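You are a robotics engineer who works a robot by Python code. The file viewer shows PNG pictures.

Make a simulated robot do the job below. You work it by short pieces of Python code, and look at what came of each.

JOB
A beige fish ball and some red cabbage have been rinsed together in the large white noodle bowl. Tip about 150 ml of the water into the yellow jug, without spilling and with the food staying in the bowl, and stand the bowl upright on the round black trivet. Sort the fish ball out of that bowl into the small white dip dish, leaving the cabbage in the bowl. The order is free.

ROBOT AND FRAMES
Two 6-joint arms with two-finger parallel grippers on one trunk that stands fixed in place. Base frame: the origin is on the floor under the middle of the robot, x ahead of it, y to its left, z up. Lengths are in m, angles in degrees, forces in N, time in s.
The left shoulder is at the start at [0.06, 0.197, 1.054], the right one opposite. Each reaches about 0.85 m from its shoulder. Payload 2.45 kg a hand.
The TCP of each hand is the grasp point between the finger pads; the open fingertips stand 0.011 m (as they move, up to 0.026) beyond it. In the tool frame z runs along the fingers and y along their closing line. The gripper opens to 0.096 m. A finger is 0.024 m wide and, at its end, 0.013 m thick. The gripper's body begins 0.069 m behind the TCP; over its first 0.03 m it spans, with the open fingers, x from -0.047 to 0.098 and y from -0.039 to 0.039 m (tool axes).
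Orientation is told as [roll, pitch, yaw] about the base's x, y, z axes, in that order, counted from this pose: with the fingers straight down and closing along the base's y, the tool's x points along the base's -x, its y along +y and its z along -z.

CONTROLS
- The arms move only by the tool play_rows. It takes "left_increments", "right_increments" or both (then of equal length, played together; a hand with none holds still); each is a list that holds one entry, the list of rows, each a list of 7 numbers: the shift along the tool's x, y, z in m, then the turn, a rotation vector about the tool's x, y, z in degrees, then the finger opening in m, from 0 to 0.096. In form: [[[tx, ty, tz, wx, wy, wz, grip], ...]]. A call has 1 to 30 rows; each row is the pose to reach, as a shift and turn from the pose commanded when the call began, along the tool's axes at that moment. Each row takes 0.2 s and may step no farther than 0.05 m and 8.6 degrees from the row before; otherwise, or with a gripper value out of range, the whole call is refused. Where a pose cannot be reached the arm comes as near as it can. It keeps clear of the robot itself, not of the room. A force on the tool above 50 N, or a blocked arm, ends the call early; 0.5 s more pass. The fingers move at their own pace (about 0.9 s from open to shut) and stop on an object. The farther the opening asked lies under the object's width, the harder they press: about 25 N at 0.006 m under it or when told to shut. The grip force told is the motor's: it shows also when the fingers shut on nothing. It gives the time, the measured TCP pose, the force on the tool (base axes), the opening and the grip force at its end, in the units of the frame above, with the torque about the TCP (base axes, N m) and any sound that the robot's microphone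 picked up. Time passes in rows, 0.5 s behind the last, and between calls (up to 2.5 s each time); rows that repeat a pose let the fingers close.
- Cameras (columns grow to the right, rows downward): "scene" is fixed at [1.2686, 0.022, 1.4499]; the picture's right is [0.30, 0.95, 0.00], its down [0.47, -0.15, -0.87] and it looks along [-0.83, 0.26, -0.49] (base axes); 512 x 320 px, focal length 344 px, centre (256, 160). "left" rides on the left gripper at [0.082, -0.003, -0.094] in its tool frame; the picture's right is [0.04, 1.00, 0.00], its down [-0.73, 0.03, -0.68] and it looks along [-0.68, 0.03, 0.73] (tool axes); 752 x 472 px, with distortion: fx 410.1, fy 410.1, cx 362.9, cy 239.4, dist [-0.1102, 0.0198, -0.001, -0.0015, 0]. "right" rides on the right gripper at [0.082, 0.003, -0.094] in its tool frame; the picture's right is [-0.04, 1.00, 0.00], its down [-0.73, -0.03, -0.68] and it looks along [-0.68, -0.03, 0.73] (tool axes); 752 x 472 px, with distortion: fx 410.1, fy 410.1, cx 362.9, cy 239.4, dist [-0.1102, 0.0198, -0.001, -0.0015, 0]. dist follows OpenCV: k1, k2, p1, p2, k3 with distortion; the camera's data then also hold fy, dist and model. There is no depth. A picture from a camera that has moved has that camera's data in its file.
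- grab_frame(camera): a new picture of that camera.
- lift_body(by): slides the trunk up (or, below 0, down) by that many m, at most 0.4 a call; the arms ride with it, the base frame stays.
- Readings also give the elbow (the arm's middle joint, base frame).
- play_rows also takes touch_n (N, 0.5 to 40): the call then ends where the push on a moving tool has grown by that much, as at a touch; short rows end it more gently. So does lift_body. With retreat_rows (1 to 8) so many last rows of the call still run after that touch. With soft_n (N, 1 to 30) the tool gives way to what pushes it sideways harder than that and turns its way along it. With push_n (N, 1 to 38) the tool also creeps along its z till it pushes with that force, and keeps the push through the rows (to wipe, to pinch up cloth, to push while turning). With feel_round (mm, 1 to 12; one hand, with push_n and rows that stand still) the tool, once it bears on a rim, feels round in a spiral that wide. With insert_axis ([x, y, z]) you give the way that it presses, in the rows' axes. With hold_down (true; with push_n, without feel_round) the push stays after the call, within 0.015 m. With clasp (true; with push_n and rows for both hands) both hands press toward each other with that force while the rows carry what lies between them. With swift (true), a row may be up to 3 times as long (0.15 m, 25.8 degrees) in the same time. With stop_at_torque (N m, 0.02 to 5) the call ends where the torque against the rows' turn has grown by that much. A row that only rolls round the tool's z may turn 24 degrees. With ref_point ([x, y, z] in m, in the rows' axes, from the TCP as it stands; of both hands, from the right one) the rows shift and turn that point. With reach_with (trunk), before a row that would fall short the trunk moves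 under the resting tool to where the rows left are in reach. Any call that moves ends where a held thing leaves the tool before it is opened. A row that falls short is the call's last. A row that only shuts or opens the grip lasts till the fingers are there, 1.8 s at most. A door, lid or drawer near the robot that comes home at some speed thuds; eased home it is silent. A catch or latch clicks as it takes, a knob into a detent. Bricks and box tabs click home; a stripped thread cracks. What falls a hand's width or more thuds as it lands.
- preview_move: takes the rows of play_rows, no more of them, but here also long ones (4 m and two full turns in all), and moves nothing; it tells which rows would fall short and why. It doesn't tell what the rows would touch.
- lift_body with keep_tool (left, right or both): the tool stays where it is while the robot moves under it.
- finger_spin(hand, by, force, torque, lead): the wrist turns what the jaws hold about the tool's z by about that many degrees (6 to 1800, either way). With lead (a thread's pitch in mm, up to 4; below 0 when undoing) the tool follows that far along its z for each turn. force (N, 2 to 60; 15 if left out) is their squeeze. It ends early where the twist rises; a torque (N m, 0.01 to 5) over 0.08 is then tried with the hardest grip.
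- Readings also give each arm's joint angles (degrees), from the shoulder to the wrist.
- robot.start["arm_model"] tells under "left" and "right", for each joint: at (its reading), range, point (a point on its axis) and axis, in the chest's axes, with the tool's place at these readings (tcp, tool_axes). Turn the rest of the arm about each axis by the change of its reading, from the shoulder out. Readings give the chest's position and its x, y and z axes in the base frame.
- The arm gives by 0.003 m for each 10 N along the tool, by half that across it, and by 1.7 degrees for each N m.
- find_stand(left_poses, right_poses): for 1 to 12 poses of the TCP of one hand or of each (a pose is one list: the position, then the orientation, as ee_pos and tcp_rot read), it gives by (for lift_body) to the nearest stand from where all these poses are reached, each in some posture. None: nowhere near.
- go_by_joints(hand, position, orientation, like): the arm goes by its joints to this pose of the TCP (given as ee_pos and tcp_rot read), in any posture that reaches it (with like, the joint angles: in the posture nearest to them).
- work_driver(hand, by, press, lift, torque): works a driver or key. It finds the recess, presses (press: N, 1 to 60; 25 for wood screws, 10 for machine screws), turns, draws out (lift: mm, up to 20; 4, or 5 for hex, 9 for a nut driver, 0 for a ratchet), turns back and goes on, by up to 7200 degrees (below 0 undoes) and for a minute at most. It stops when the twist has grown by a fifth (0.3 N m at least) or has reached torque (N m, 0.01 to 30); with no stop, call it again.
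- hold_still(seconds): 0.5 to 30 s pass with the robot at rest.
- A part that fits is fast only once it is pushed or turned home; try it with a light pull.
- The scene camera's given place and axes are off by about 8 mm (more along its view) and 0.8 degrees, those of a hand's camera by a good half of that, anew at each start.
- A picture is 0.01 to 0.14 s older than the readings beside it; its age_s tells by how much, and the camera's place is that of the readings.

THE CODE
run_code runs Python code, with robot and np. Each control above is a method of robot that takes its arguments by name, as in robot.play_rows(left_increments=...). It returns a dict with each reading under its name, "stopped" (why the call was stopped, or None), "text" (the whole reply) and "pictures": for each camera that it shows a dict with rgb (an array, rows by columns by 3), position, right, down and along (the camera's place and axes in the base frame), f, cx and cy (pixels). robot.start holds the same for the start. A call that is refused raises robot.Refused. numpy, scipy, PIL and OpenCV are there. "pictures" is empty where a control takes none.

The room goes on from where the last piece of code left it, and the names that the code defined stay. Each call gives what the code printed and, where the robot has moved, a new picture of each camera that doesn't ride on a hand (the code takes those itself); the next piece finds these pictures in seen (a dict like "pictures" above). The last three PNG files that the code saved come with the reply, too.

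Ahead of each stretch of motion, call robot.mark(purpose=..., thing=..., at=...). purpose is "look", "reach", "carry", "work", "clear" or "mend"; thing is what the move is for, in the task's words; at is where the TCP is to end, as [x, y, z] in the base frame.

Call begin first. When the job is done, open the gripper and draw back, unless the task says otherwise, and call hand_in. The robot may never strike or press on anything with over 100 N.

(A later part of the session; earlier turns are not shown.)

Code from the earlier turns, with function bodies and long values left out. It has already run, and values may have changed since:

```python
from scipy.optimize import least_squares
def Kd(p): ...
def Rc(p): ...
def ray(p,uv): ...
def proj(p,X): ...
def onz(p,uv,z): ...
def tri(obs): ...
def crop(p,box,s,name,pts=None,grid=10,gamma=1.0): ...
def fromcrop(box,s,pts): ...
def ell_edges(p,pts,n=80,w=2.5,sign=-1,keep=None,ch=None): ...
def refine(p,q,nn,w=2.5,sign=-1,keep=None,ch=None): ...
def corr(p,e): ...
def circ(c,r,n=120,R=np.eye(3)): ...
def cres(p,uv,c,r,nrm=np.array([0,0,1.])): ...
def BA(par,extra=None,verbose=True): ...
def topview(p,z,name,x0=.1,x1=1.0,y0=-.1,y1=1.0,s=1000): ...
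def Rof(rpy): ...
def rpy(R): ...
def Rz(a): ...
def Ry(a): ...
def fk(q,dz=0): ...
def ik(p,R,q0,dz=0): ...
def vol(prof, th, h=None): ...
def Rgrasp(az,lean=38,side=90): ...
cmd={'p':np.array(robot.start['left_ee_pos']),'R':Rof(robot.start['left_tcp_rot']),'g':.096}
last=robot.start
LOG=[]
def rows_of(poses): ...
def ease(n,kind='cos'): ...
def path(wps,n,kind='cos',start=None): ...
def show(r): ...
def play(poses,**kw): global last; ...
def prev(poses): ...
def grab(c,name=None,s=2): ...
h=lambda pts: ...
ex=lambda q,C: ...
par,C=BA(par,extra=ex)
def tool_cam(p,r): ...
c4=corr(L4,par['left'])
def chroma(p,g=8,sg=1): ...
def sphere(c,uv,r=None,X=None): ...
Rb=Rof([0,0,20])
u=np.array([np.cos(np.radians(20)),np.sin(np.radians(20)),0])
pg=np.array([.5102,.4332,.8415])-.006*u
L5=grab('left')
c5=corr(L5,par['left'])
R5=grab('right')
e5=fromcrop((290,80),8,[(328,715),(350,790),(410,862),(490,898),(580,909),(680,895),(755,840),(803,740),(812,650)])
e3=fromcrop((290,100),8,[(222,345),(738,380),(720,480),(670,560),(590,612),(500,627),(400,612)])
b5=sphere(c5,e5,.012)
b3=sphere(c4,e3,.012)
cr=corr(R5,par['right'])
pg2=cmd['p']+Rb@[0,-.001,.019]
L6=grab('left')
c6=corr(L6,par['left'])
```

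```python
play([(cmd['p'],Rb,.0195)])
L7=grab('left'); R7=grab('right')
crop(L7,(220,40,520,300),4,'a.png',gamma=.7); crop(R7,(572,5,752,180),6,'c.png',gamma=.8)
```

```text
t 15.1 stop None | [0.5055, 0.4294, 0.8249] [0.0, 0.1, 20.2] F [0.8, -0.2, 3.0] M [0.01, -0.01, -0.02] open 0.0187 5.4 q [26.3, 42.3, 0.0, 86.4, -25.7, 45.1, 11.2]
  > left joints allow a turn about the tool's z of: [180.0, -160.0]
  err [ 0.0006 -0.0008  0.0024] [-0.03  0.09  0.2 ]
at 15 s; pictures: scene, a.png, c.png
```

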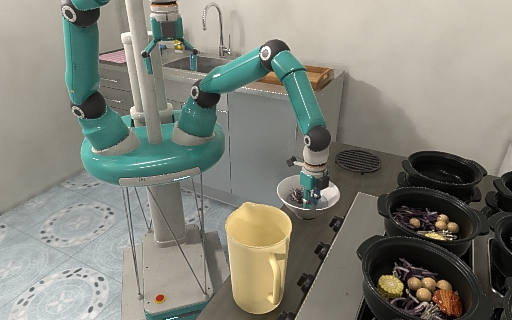

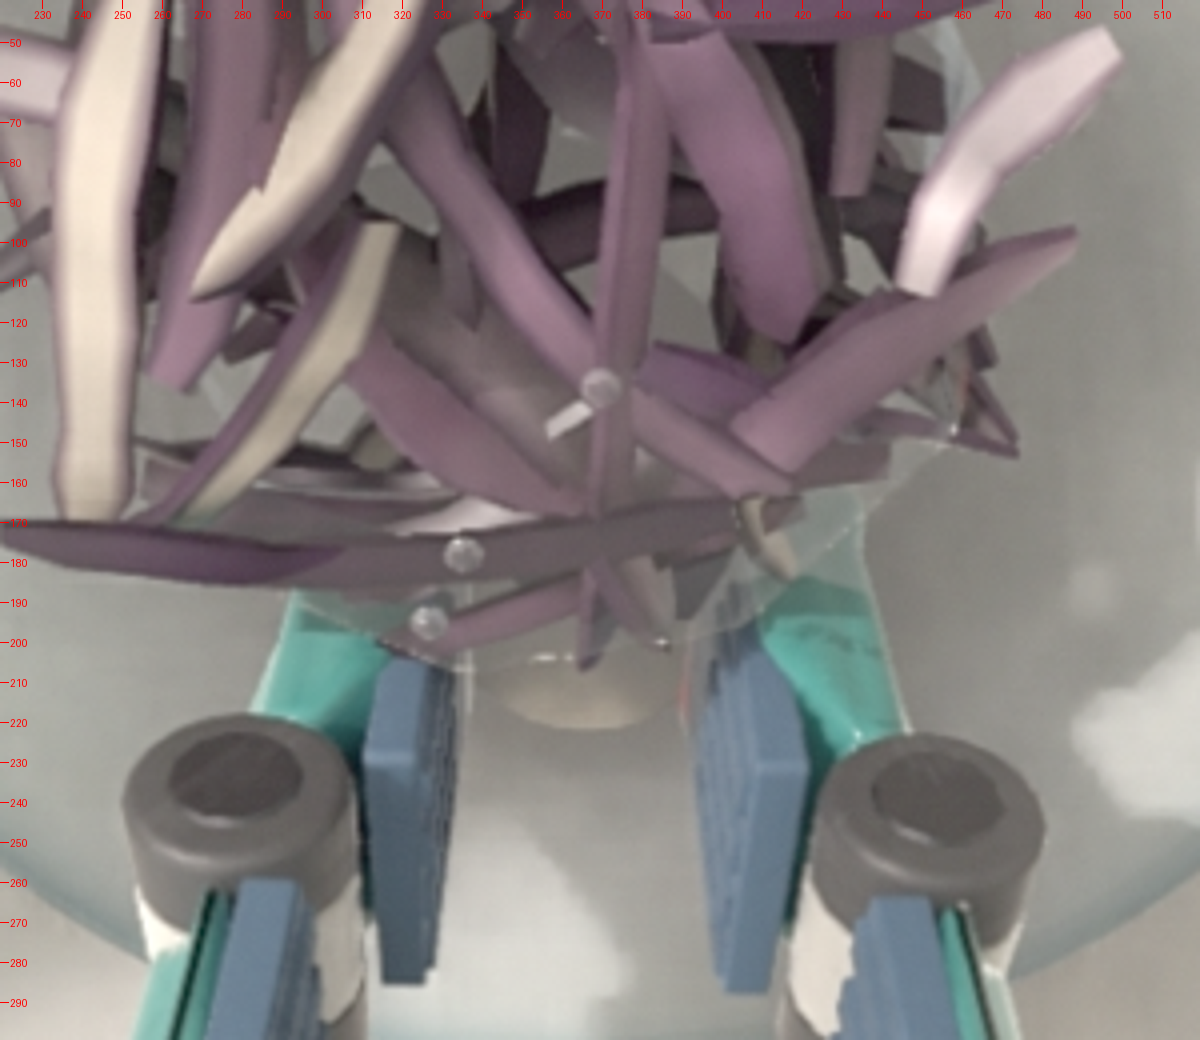

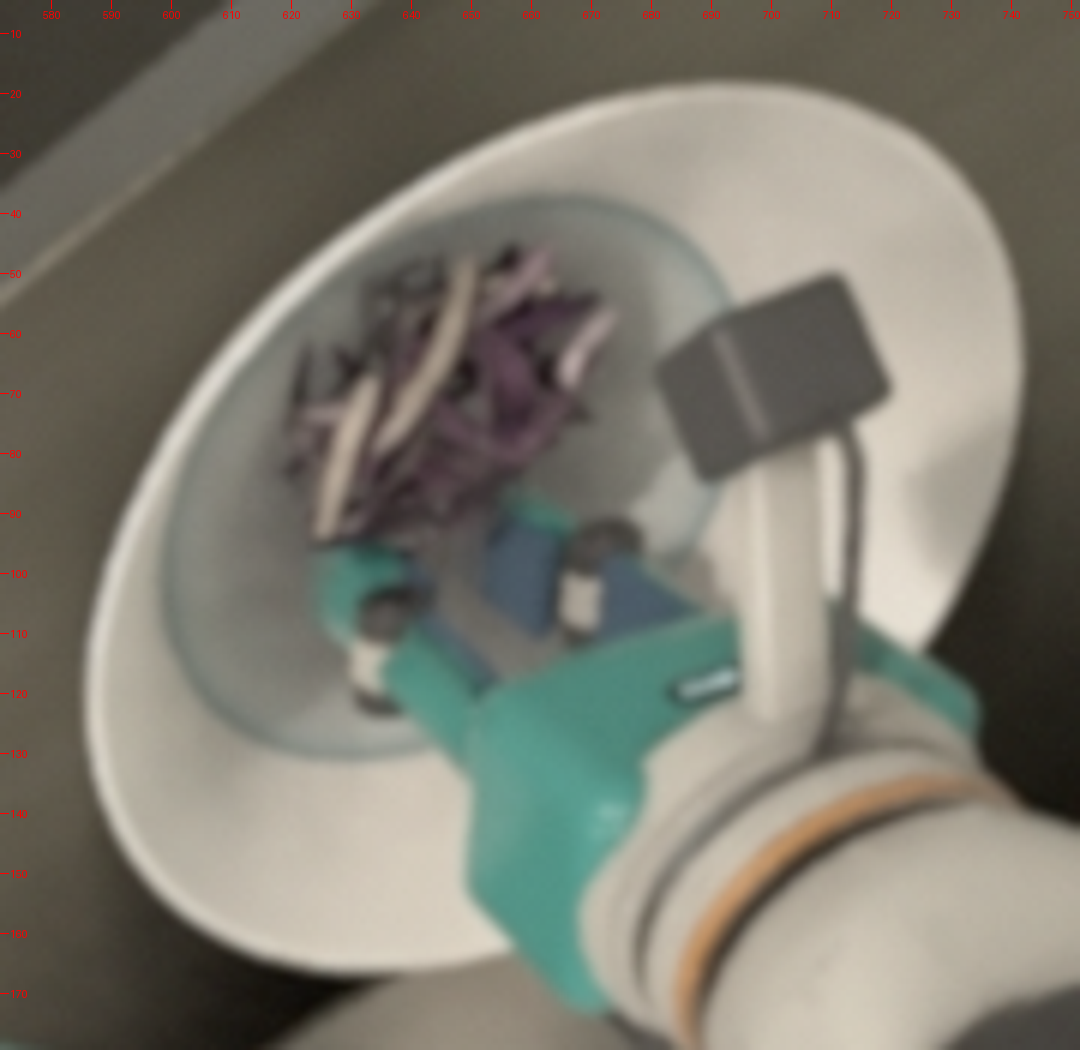

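```python
D=par['dish'][:3].copy()
robot.mark(purpose='carry',thing='fish ball',at=[float(D[0]),float(D[1]),.815])
p0=cmd['p'].copy()
play(path([(p0+.004*u+[0,0,.02],Rb,.0195),(p0+.004*u+[0,0,.075],Rb,.0195)],10))
L8=grab('left','a.png'); R8=grab('right')
crop(R8,(572,5,752,180),6,'c.png',gamma=.8)
```

```text
t 15.7 stop stopped in row 2 (left hand): the held thing left the tool; the commanded pose is now the measured one | [0.5054, 0.4298, 0.829] [0.1, 0.3, 20.2] F [0.4, 1.0, 1.0] M [0.0, -0.01, 0.0] open 0.0342 0.1 q [26.1, 41.9, 0.0, 86.1, -25.5, 45.8, 11.0]
  > left joints allow a turn about the tool's z of: [180.0, -160.0]
  > stopped in row 2 (left hand): the held thing left the tool; the commanded pose is now the measured one
  err [0. 0. 0.] [0. 0. 0.]
at 16 s; pictures: scene, a.png, c.png
```

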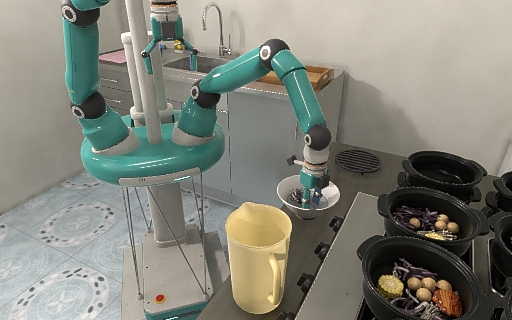

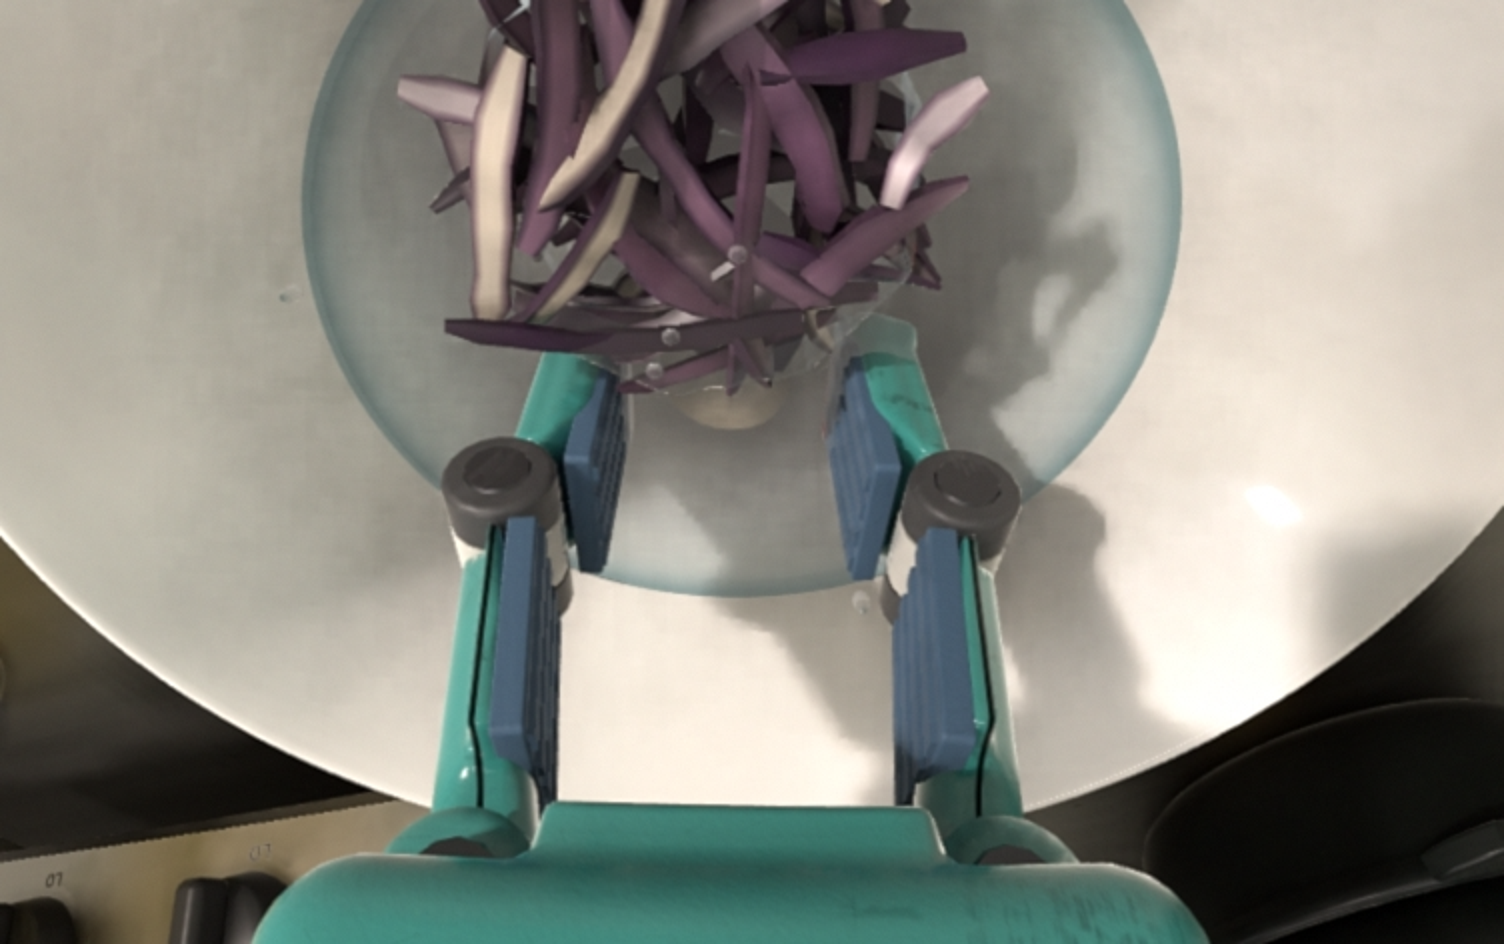

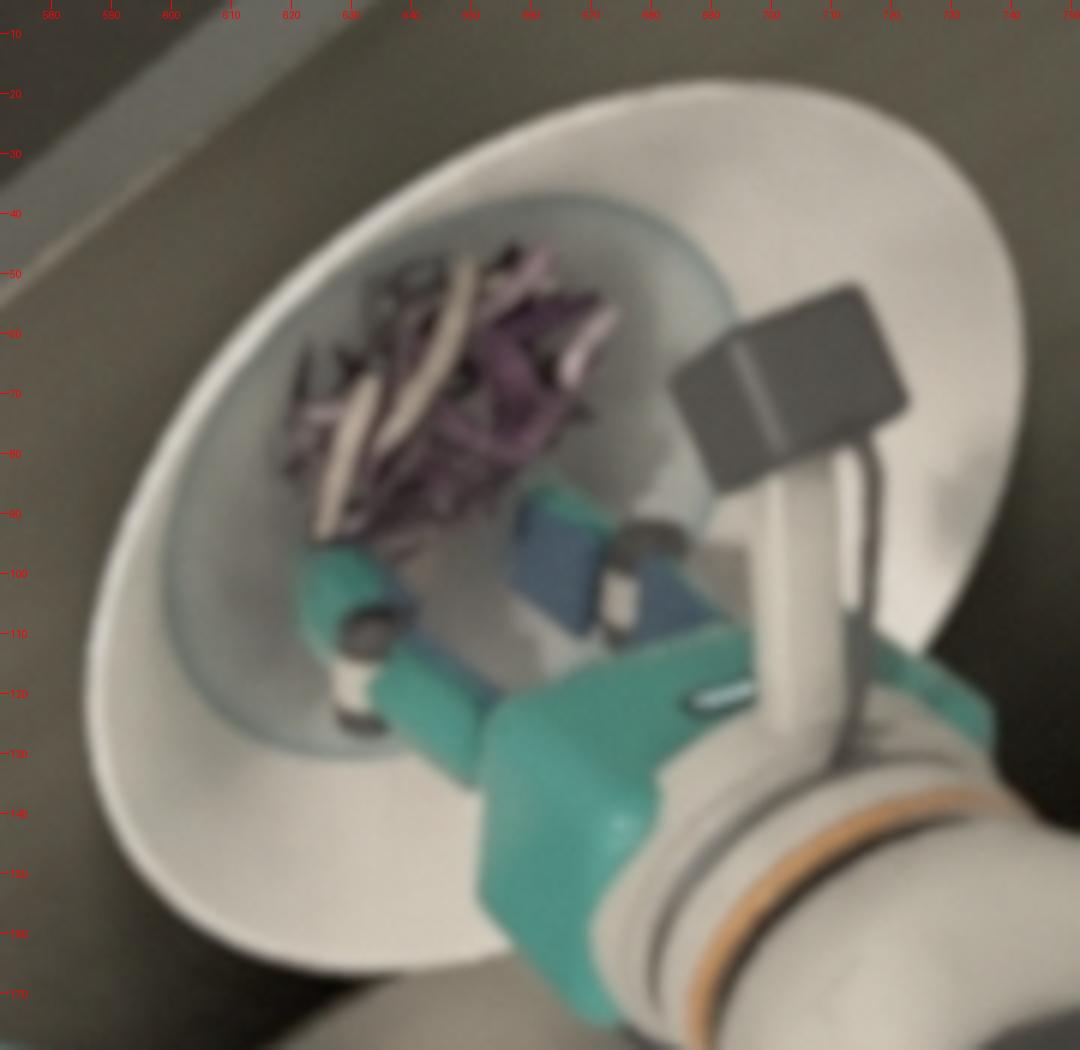

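```python
print(LOG[-2]['text']); print(LOG[-1]['text'])
L8=grab('left'); c8=corr(L8,par['left']); c7=corr(L7,par['left'])
def refr(c,uv,zw=.8225,n=1.333):
    v=ray(c,uv); o=onz(c,uv,zw); w=v.copy(); w[:,:2]/=n; w[:,2]=-np.sqrt(1-(w[:,:2]**2).sum(1)); return o,w
e6=fromcrop((220,40),4,[(478,690),(520,727),(590,744),(650,733),(690,700)])
e8=h([(683,408),(705,424),(733,429),(760,424),(778,408)])
def fit(obs,n,r=None):
    def f(x):
        out=[]
        for c,e in obs:
            o,w=refr(c,e,n=n); out.append(np.linalg.norm(np.cross(x[:3]-o,w),axis=1)-(r or x[3]))
        return np.concatenate(out)*1000
    s=least_squares(f,[.508,.432,.8,.012],x_scale=.001); return s.x,s.fun.std()
for n in [1.0001,1.333]:
    print(n,fit([(c4,e3),(c5,e5),(c6,e6),(c8,e8)],n),fit([(c4,e3),(c5,e5),(c6,e6),(c8,e8)],n,.0118),fit([(c5,e5)],n,.0118),fit([(c4,e3)],n,.0118),sep='\n  ')
# check of refraction on the right fingertip
for c,r,uv in [(c6,LOG[-3],(444,161)),(c8,LOG[-1],(444,157.5))]:
    Rt=Rof(r['left_tcp_rot']); 
    for n in [1.0001,1.333]:
        o,w=refr(c,[uv],n=n); o=Rt.T@(o[0]-r['left_ee_pos']); w=Rt.T@w[0]; print(n,o+w*(.024-o[2])/w[2])
T5=tool_cam(c5,LOG[-4]); v=ray(T5,(440,150.5))[0]; print('dry',T5['position']+v*(.024-T5['position'][2])/v[2])
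crop(L8,(270,120,480,260),6,'a.png',gamma=.7)
```

```text
clock: 15.1
left_ee_pos: [0.5055, 0.4294, 0.8249]
left_tcp_rot: [0.0, 0.1, 20.2]
left_ft_force: [0.8, -0.2, 3.0]
left_mean force: [-0.08, 0.1, 2.53]
left_moment: [0.01, -0.01, -0.02]
left_opening: 0.0187
left_finger_force: 5.4
left_joint angles: [26.3, 42.3, 0.0, 86.4, -25.7, 45.1, 11.2]
left_elbow: [0.2875, 0.3791, 1.2254]
right_ee_pos: [0.3649, 0.0691, 1.2318]
right_tcp_rot: [0.0, -0.1, -0.1]
right_ft_force: [-0.4, 0.3, -0.1]
right_mean force: [0.05, -0.2, 0.11]
right_moment: [-0.02, 0.02, -0.02]
right_opening: 0.096
right_finger_force: 0.0
right_joint angles: [-51.9, 31.8, 0.0, 61.7, -12.5, 102.3, 50.9]
right_elbow: [0.1886, -0.1353, 1.3601]
left joints allow a turn about the tool's z of: [180.0, -160.0]
trunk travel left (down, up): [-0.529, 0.061]
chest position: [0.0017, 0.0006, 1.0532]
chest axes: [[1.0, 0.0, -0.0003], [0.0, 1.0, 0.0003], [0.0003, -0.0003, 1.0]]
clock: 15.7
left_ee_pos: [0.5054, 0.4298, 0.829]
left_tcp_rot: [0.1, 0.3, 20.2]
left_ft_force: [0.4, 1.0, 1.0]
left_moment: [0.0, -0.01, 0.0]
left_opening: 0.0342
left_finger_force: 0.1
left_joint angles: [26.1, 41.9, 0.0, 86.1, -25.5, 45.8, 11.0]
left_elbow: [0.2842, 0.3769, 1.2277]
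right_ee_pos: [0.3651, 0.0695, 1.2319]
right_tcp_rot: [0.0, 0.0, -0.1]
right_ft_force: [-0.4, -0.1, 0.1]
right_moment: [0.02, -0.03, 0.02]
right_opening: 0.096
right_finger_force: 0.1
right_joint angles: [-51.9, 31.8, 0.0, 61.6, -12.5, 102.3, 50.9]
right_elbow: [0.1886, -0.1353, 1.3601]
left joints allow a turn about the tool's z of: [180.0, -160.0]
trunk travel left (down, up): [-0.529, 0.061]
chest position: [0.0019, 0.001, 1.0531]
chest axes: [[1.0, 0.0, -0.0006], [0.0, 1.0, -0.0001], [0.0006, 0.0001, 1.0]]
stopped in row 2 (left hand): the held thing left the tool; the commanded pose is now the measured one
1.0001
  (array([0.5131, 0.434 , 0.7972, 0.0127]), np.float64(0.7713232051722752))
  (array([0.5109, 0.4331, 0.8018, 0.012 ]), np.float64(0.8137744693026413))
  (array([0.5085, 0.4313, 0.8064, 0.012 ]), np.float64(0.20897104365846308))
  (array([0.5085, 0.4319, 0.8073, 0.012 ]), np.float64(0.17742684771634543))
1.333
  (array([0.5142, 0.4346, 0.7854, 0.0127]), np.float64(0.877466915764957))
  (array([0.5117, 0.4335, 0.7927, 0.012 ]), np.float64(0.9126972260737324))
  (array([0.5097, 0.4318, 0.7988, 0.012 ]), np.float64(0.1735809748272561))
  (array([0.509 , 0.4321, 0.8015, 0.012 ]), np.float64(0.14430386664623798))
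1.0001 [0.0071 0.0291 0.024 ]
1.333 [0.0118 0.0272 0.024 ]
1.0001 [0.0091 0.0277 0.024 ]
1.333 [0.0124 0.0264 0.024 ]
dry [0.011  0.0257 0.024 ]
at 16 s; pictures: a.png
```

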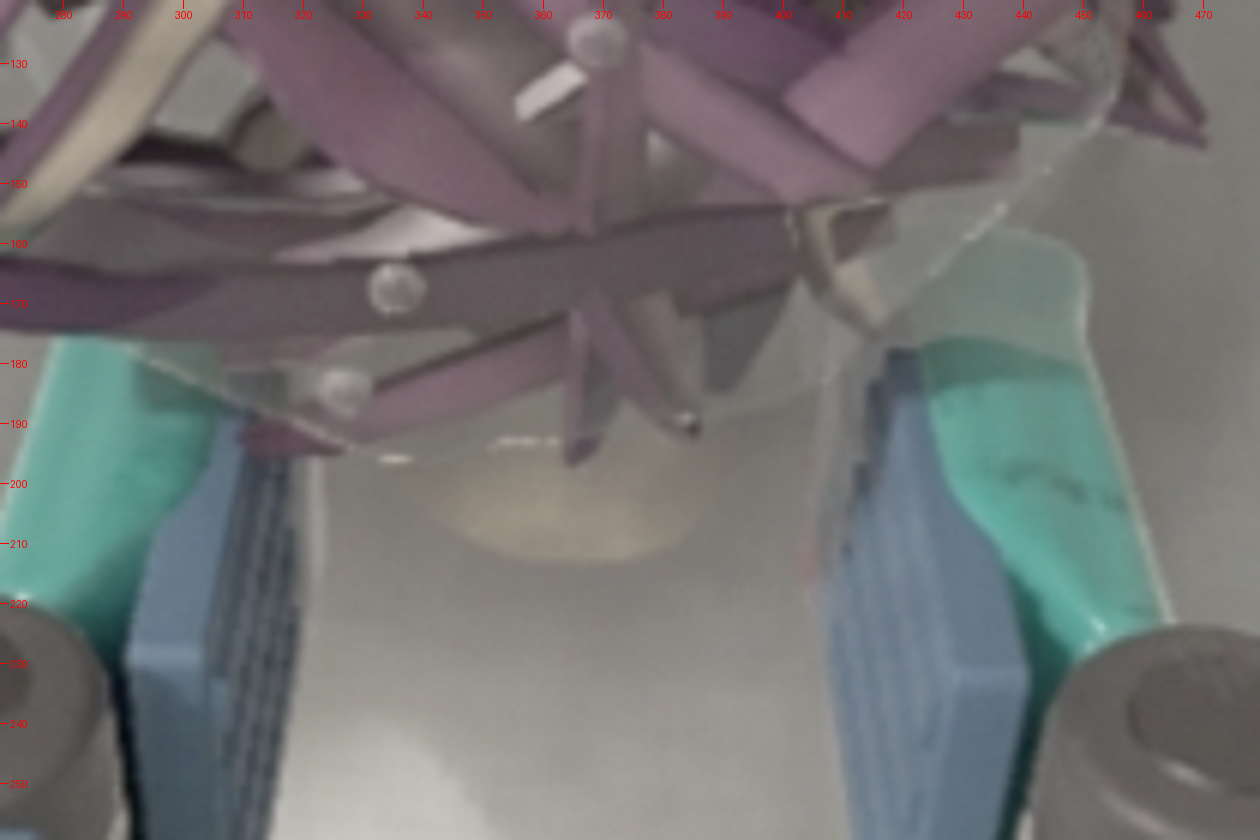

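```python
cmd['g']=.034
robot.mark(purpose='mend',thing='fish ball',at=[.505,.4303,.8145])
play([(p,R,.030) for p,R,g in path([(np.array([.5048,.4303,.8145]),Rb,.030)],7)],touch_n=2.0)
L9=grab('left'); crop(L9,(220,40,520,300),4,'a.png',gamma=.7)
```

```text
t 17.8 stop stopped in row 5 (left hand): the force on the tool changed by as much as was asked; the commanded pose now lies on the row's line, as far along as the tool got | [0.5052, 0.4304, 0.8227] [0.1, 0.3, 20.2] F [-0.2, -0.1, -0.9] M [0.0, 0.02, 0.03] open 0.0299 0.0 q [26.4, 42.6, 0.0, 86.1, -25.7, 45.2, 11.1]
  > left joints allow a turn about the tool's z of: [180.0, -160.0]
  > stopped in row 5 (left hand): the force on the tool changed by as much as was asked; the commanded pose now lies on the row's line, as far along as the tool got
  err [0. 0. 0.] [0. 0. 0.]
at 18 s; pictures: scene, a.png
```

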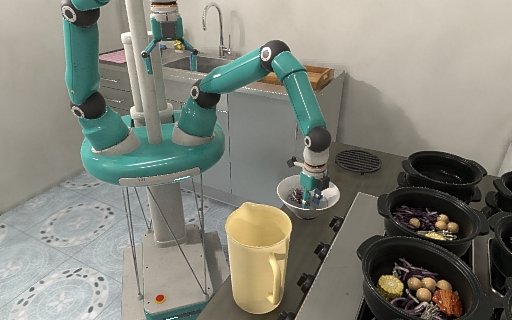

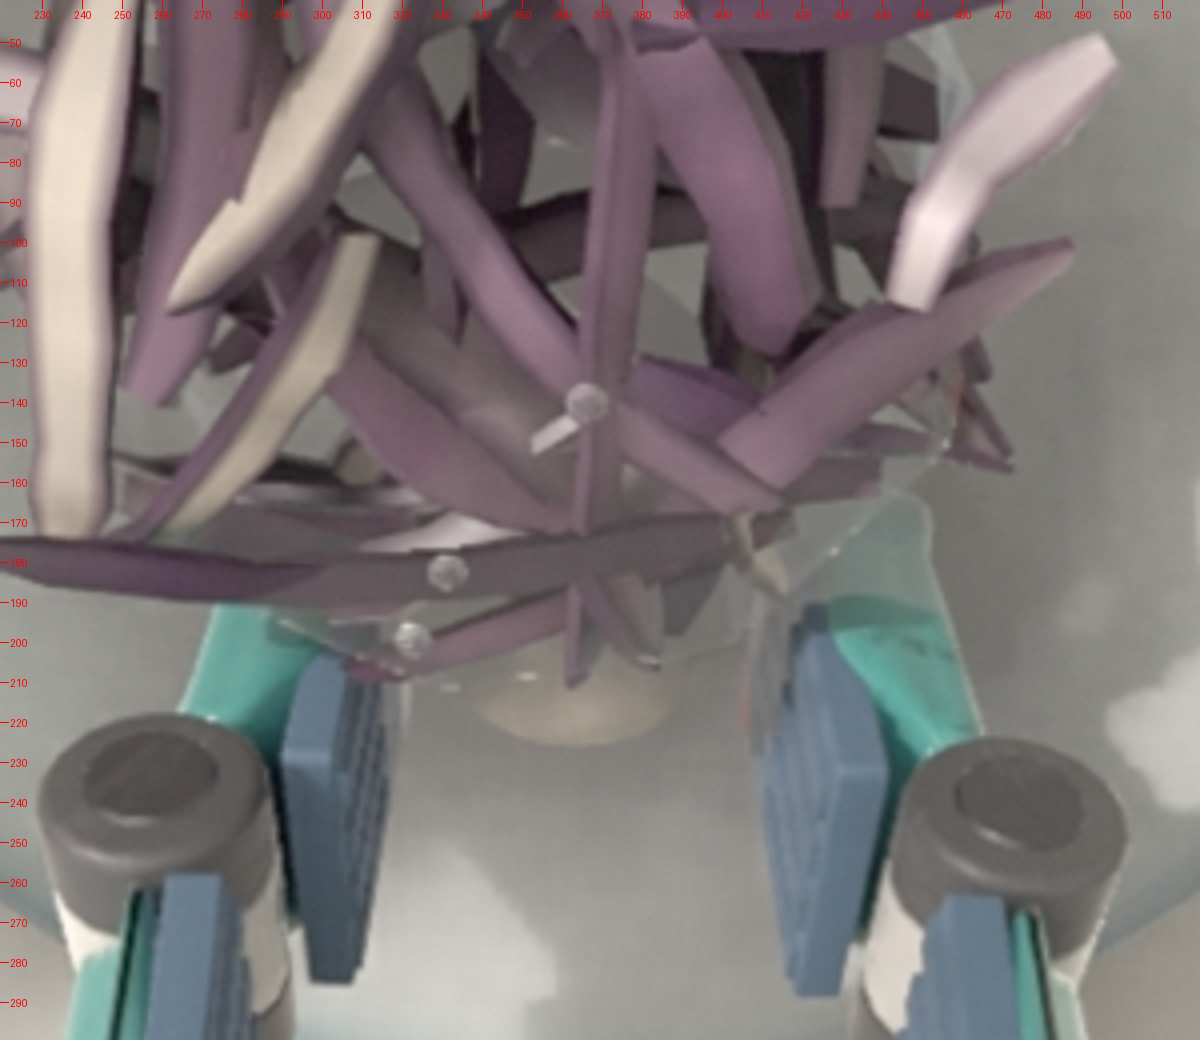

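```python
pg3=cmd['p']-.003*u+[0,0,-.003]
ps=[(p,R,.030) for p,R,g in path([(pg3,Rb,.030)],3)]+[(pg3,Rb,.016)]
play(ps)
L10=grab('left'); crop(L10,(220,40,520,300),4,'a.png',gamma=.7)
```

```text
t 19.8 stop None | [0.5031, 0.4293, 0.8182] [-0.3, -0.3, 19.6] F [0.2, 0.2, 0.7] M [0.01, -0.01, 0.02] open 0.0203 14.2 q [26.8, 42.5, 0.0, 87.2, -25.8, 43.8, 10.5]
  > left joints allow a turn about the tool's z of: [180.0, -160.0]
  err [ 0.0007 -0.0001 -0.0015] [-0.18 -0.38 -0.4 ]
at 20 s; pictures: scene, a.png
```

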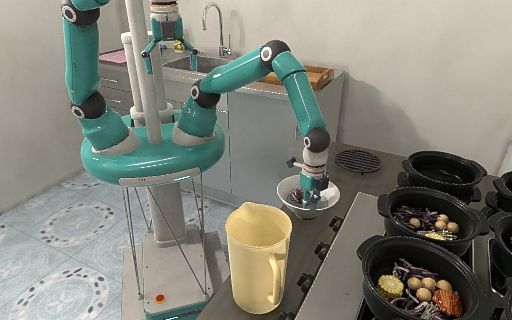

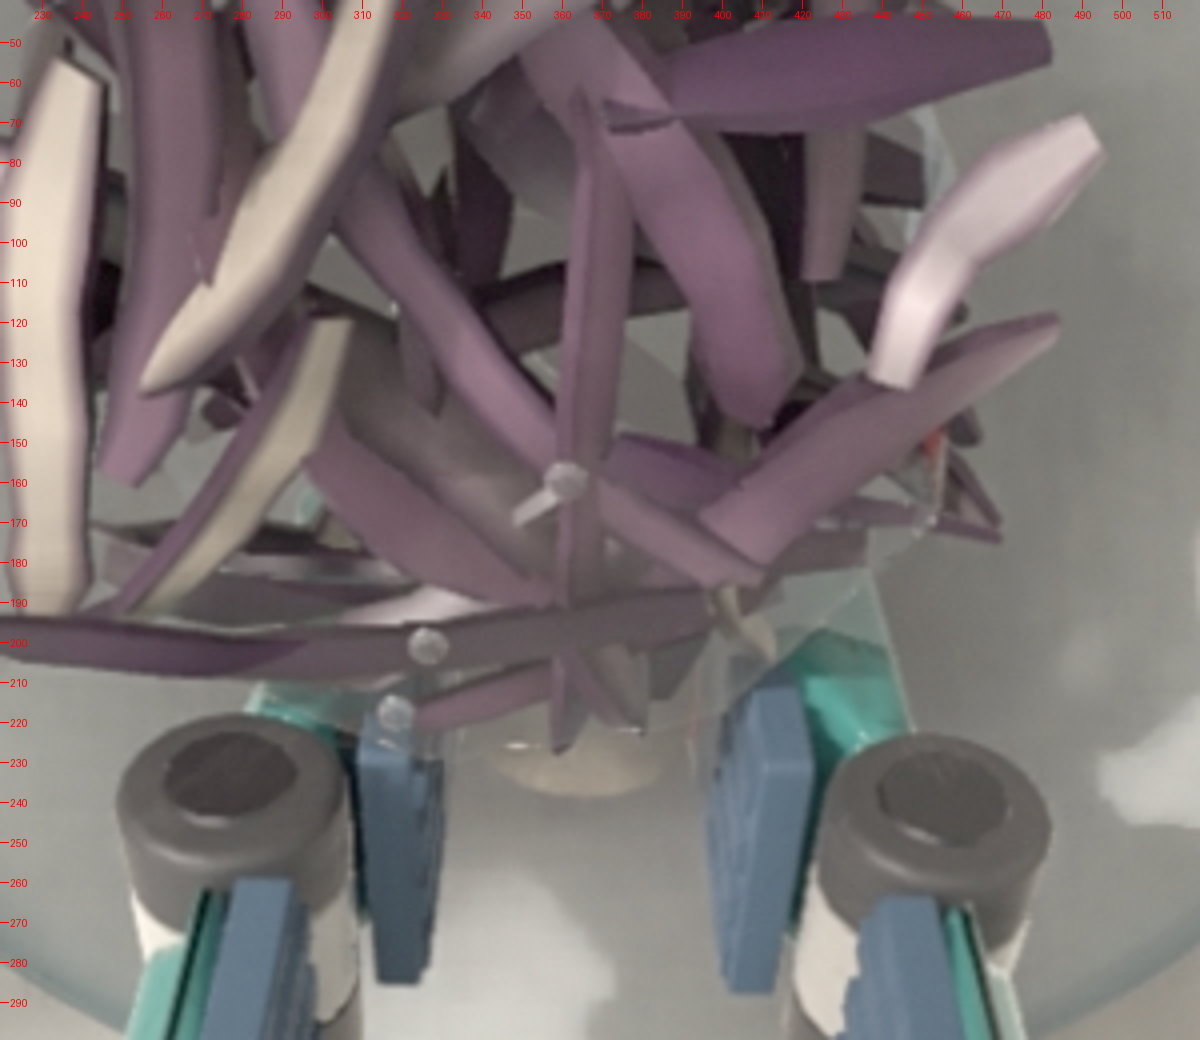

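```python
robot.mark(purpose='carry',thing='fish ball',at=[float(D[0]),float(D[1]),.812])
p0=cmd['p'].copy()
G=lambda ps,g:[(p,R,g) for p,R,_ in ps]
play(G(path([(p0+.006*u+[0,0,.015],Rb,.016),(p0+.006*u+[0,0,.085],Rb,.016)],10),.016))
L11=grab('left','a.png'); R11=grab('right')
crop(R11,(572,5,752,180),6,'c.png',gamma=.8)
```

```text
t 22.2 stop None | [0.5069, 0.43, 0.9047] [-0.3, -0.2, 19.6] F [-0.2, 0.2, -0.8] M [-0.01, 0.03, -0.01] open 0.0203 14.3 q [23.5, 34.6, 0.0, 84.1, -22.2, 54.9, 7.9]
  > left joints allow a turn about the tool's z of: [180.0, -160.0]
  err [-0.0011 -0.0014  0.    ] [-0.21 -0.29 -0.4 ]
at 22 s; pictures: scene, a.png, c.png
```

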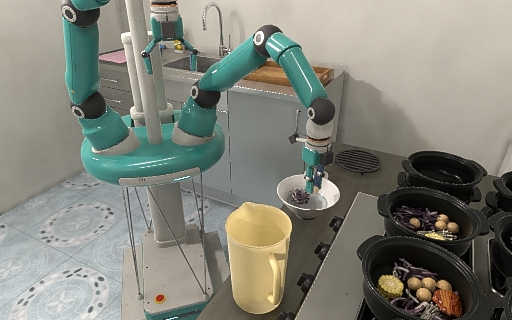

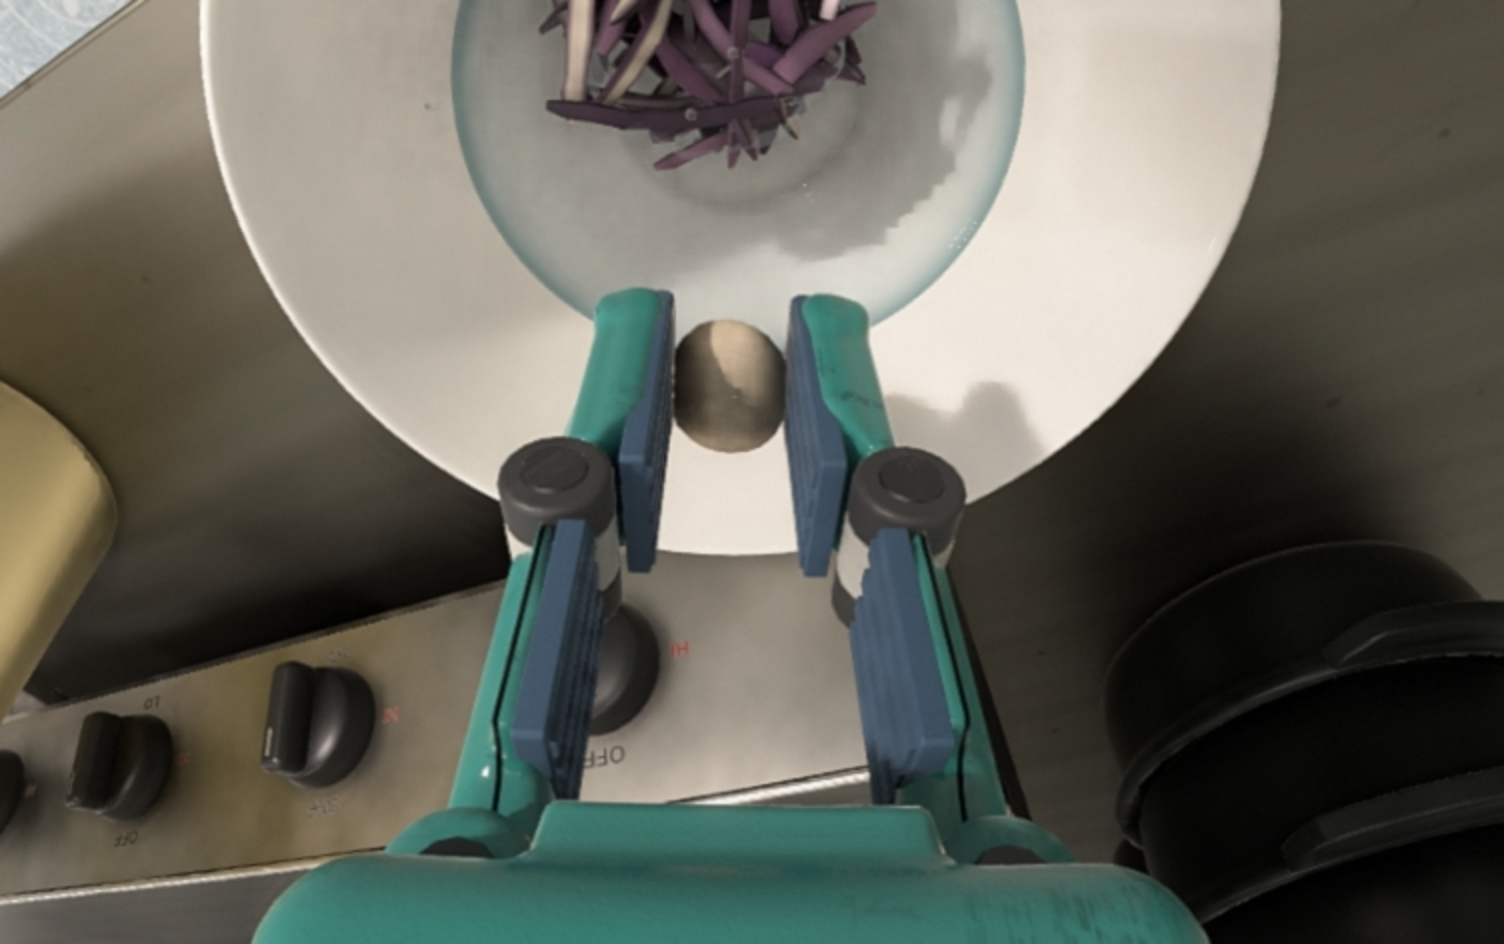

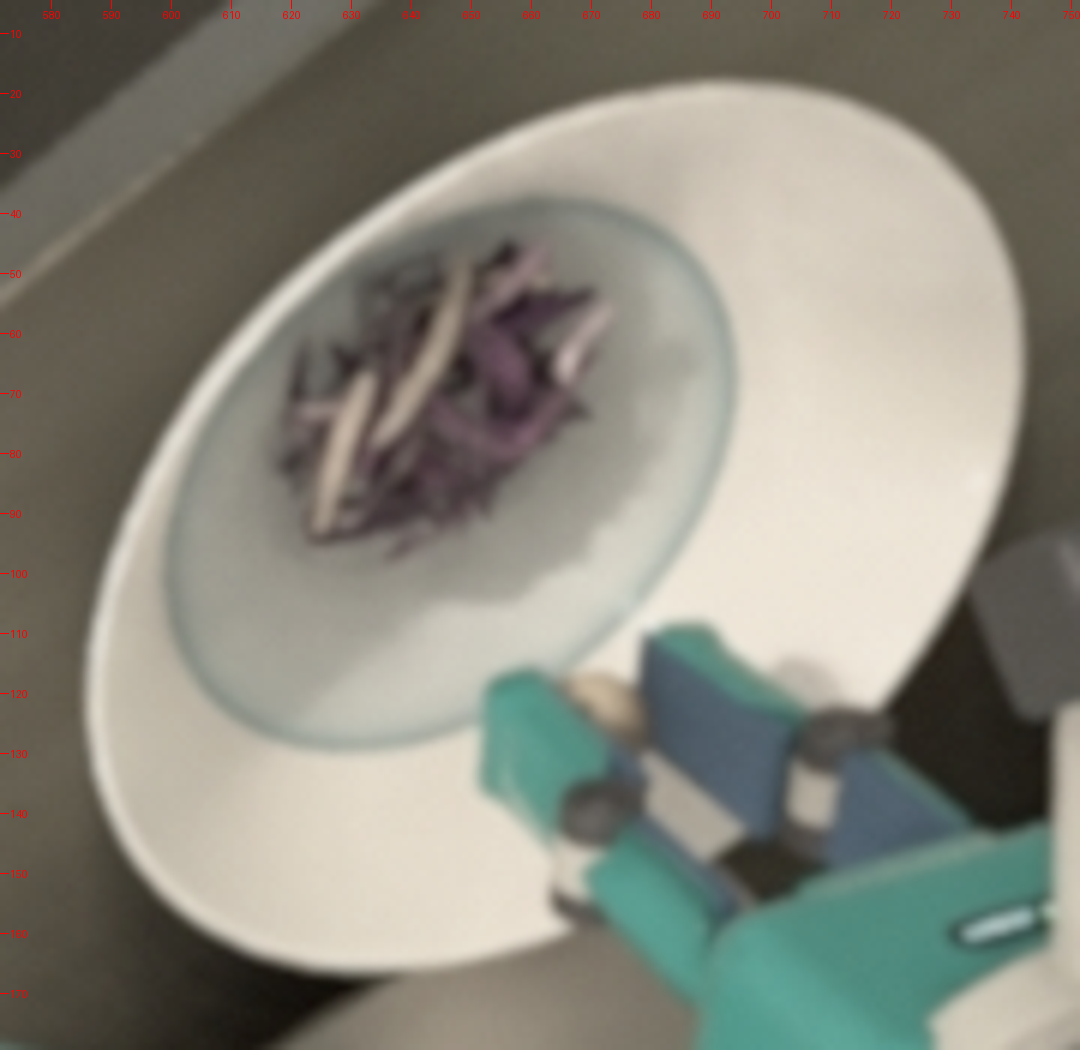

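```python
c11=corr(L11,par['left']); r11=last
bt=Rof(last['left_tcp_rot']).T@(sphere(c11,h([(730,319),(731,453),(686,337),(774,338),(684,432),(777,432)]),.0118)-last['left_ee_pos']); print(bt)
Rd=Rof([0,0,60]); pd=np.r_[D[:2],0]-Rd@[-.006,0,0]
p0=cmd['p'].copy()
ps=G(path([(np.r_[p0[:2]*.62+pd[:2]*.38,.928],Rof([0,0,35]),.016),(np.r_[p0[:2]*.15+pd[:2]*.85,.905],Rof([0,0,54]),.016),(np.r_[pd[:2],.838],Rd,.016)],14),.016)
play(ps)
L12=grab('left','a.png'); c12=corr(L12,par['left']); r12=last
```

```text
[-0.006   0.0006  0.0203]
t 25.3 stop None | [0.3241, 0.5288, 0.8369] [-0.3, -0.3, 59.7] F [-0.8, -0.7, -0.7] M [-0.01, 0.01, 0.0] open 0.0203 14.4 q [49.8, 24.9, 0.0, 108.5, -23.5, 32.9, 28.0]
  > left joints allow a turn about the tool's z of: [200.0, -140.0]
  err [ 0.0008 -0.001  -0.0011] [ 0.11 -0.41 -0.3 ]
at 25 s; pictures: scene, a.png
```

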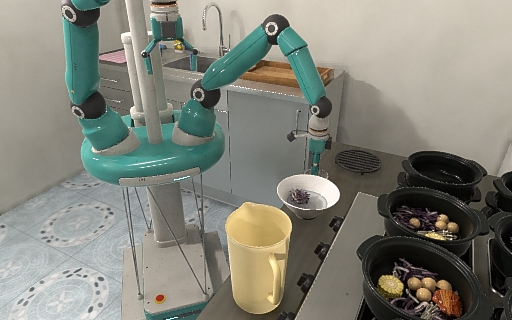

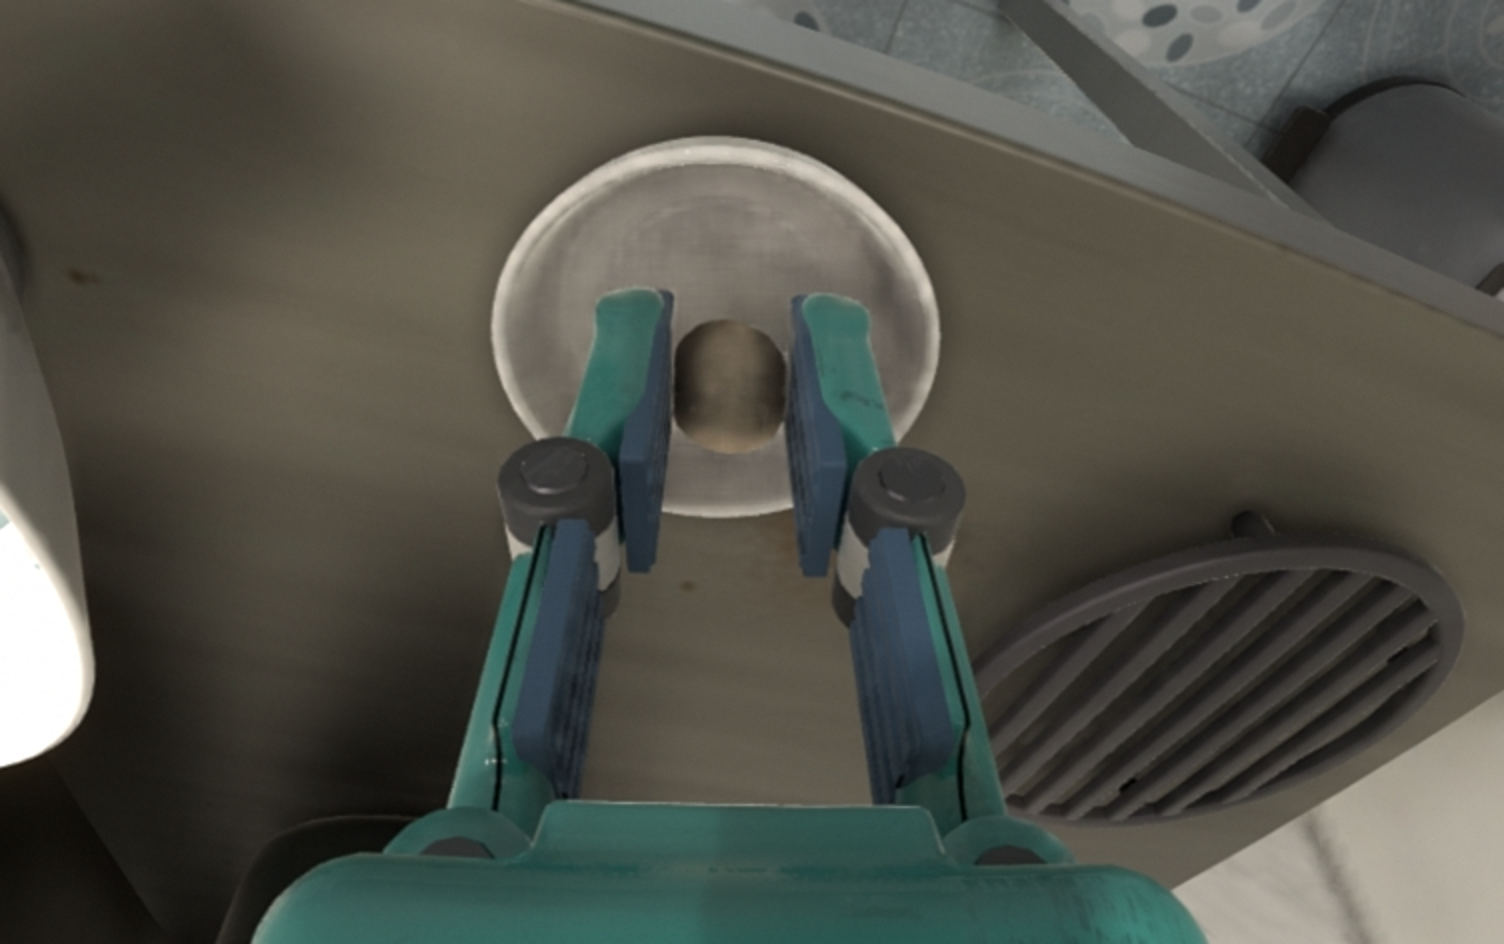

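```python
pe=np.r_[pd[:2],.810]+Rd@[0,-.002,0]
r=play(G(path([(pe,Rd,.016)],9),.016),touch_n=1.5)
if r['left_ee_pos'][2]<.823:
    robot.mark(purpose='clear',thing='fish ball',at=[float(cmd['p'][0]),float(cmd['p'][1]),.88])
    play([(cmd['p'],cmd['R'],.036)])
L13=grab('left','a.png'); c13=corr(L13,par['left']); r13=last
```

```text
t 27.2 stop stopped in row 7 (left hand): the force on the tool changed by as much as was asked; the commanded pose now lies on the row's line, as far along as the tool got | [0.3246, 0.5307, 0.8188] [-0.3, -0.3, 59.7] F [0.3, 0.4, -0.6] M [0.0, 0.0, 0.03] open 0.0203 14.1 q [50.3, 27.5, 0.0, 108.0, -24.7, 30.8, 29.0]
  > left joints allow a turn about the tool's z of: [200.0, -140.0]
  > stopped in row 7 (left hand): the force on the tool changed by as much as was asked; the commanded pose now lies on the row's line, as far along as the tool got
  err [0. 0. 0.] [0. 0. 0.]
t 28.0 stop None | [0.3241, 0.5303, 0.8185] [-0.3, -0.3, 59.7] F [0.8, 0.0, 0.1] M [0.01, 0.01, 0.02] open 0.0353 0.1 q [50.3, 27.5, 0.0, 108.1, -24.8, 30.7, 29.1]
  > left joints allow a turn about the tool's z of: [200.0, -140.0]
  err [-0.0005 -0.0004 -0.0003] [0. 0. 0.]
at 28 s; pictures: scene, a.png
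```

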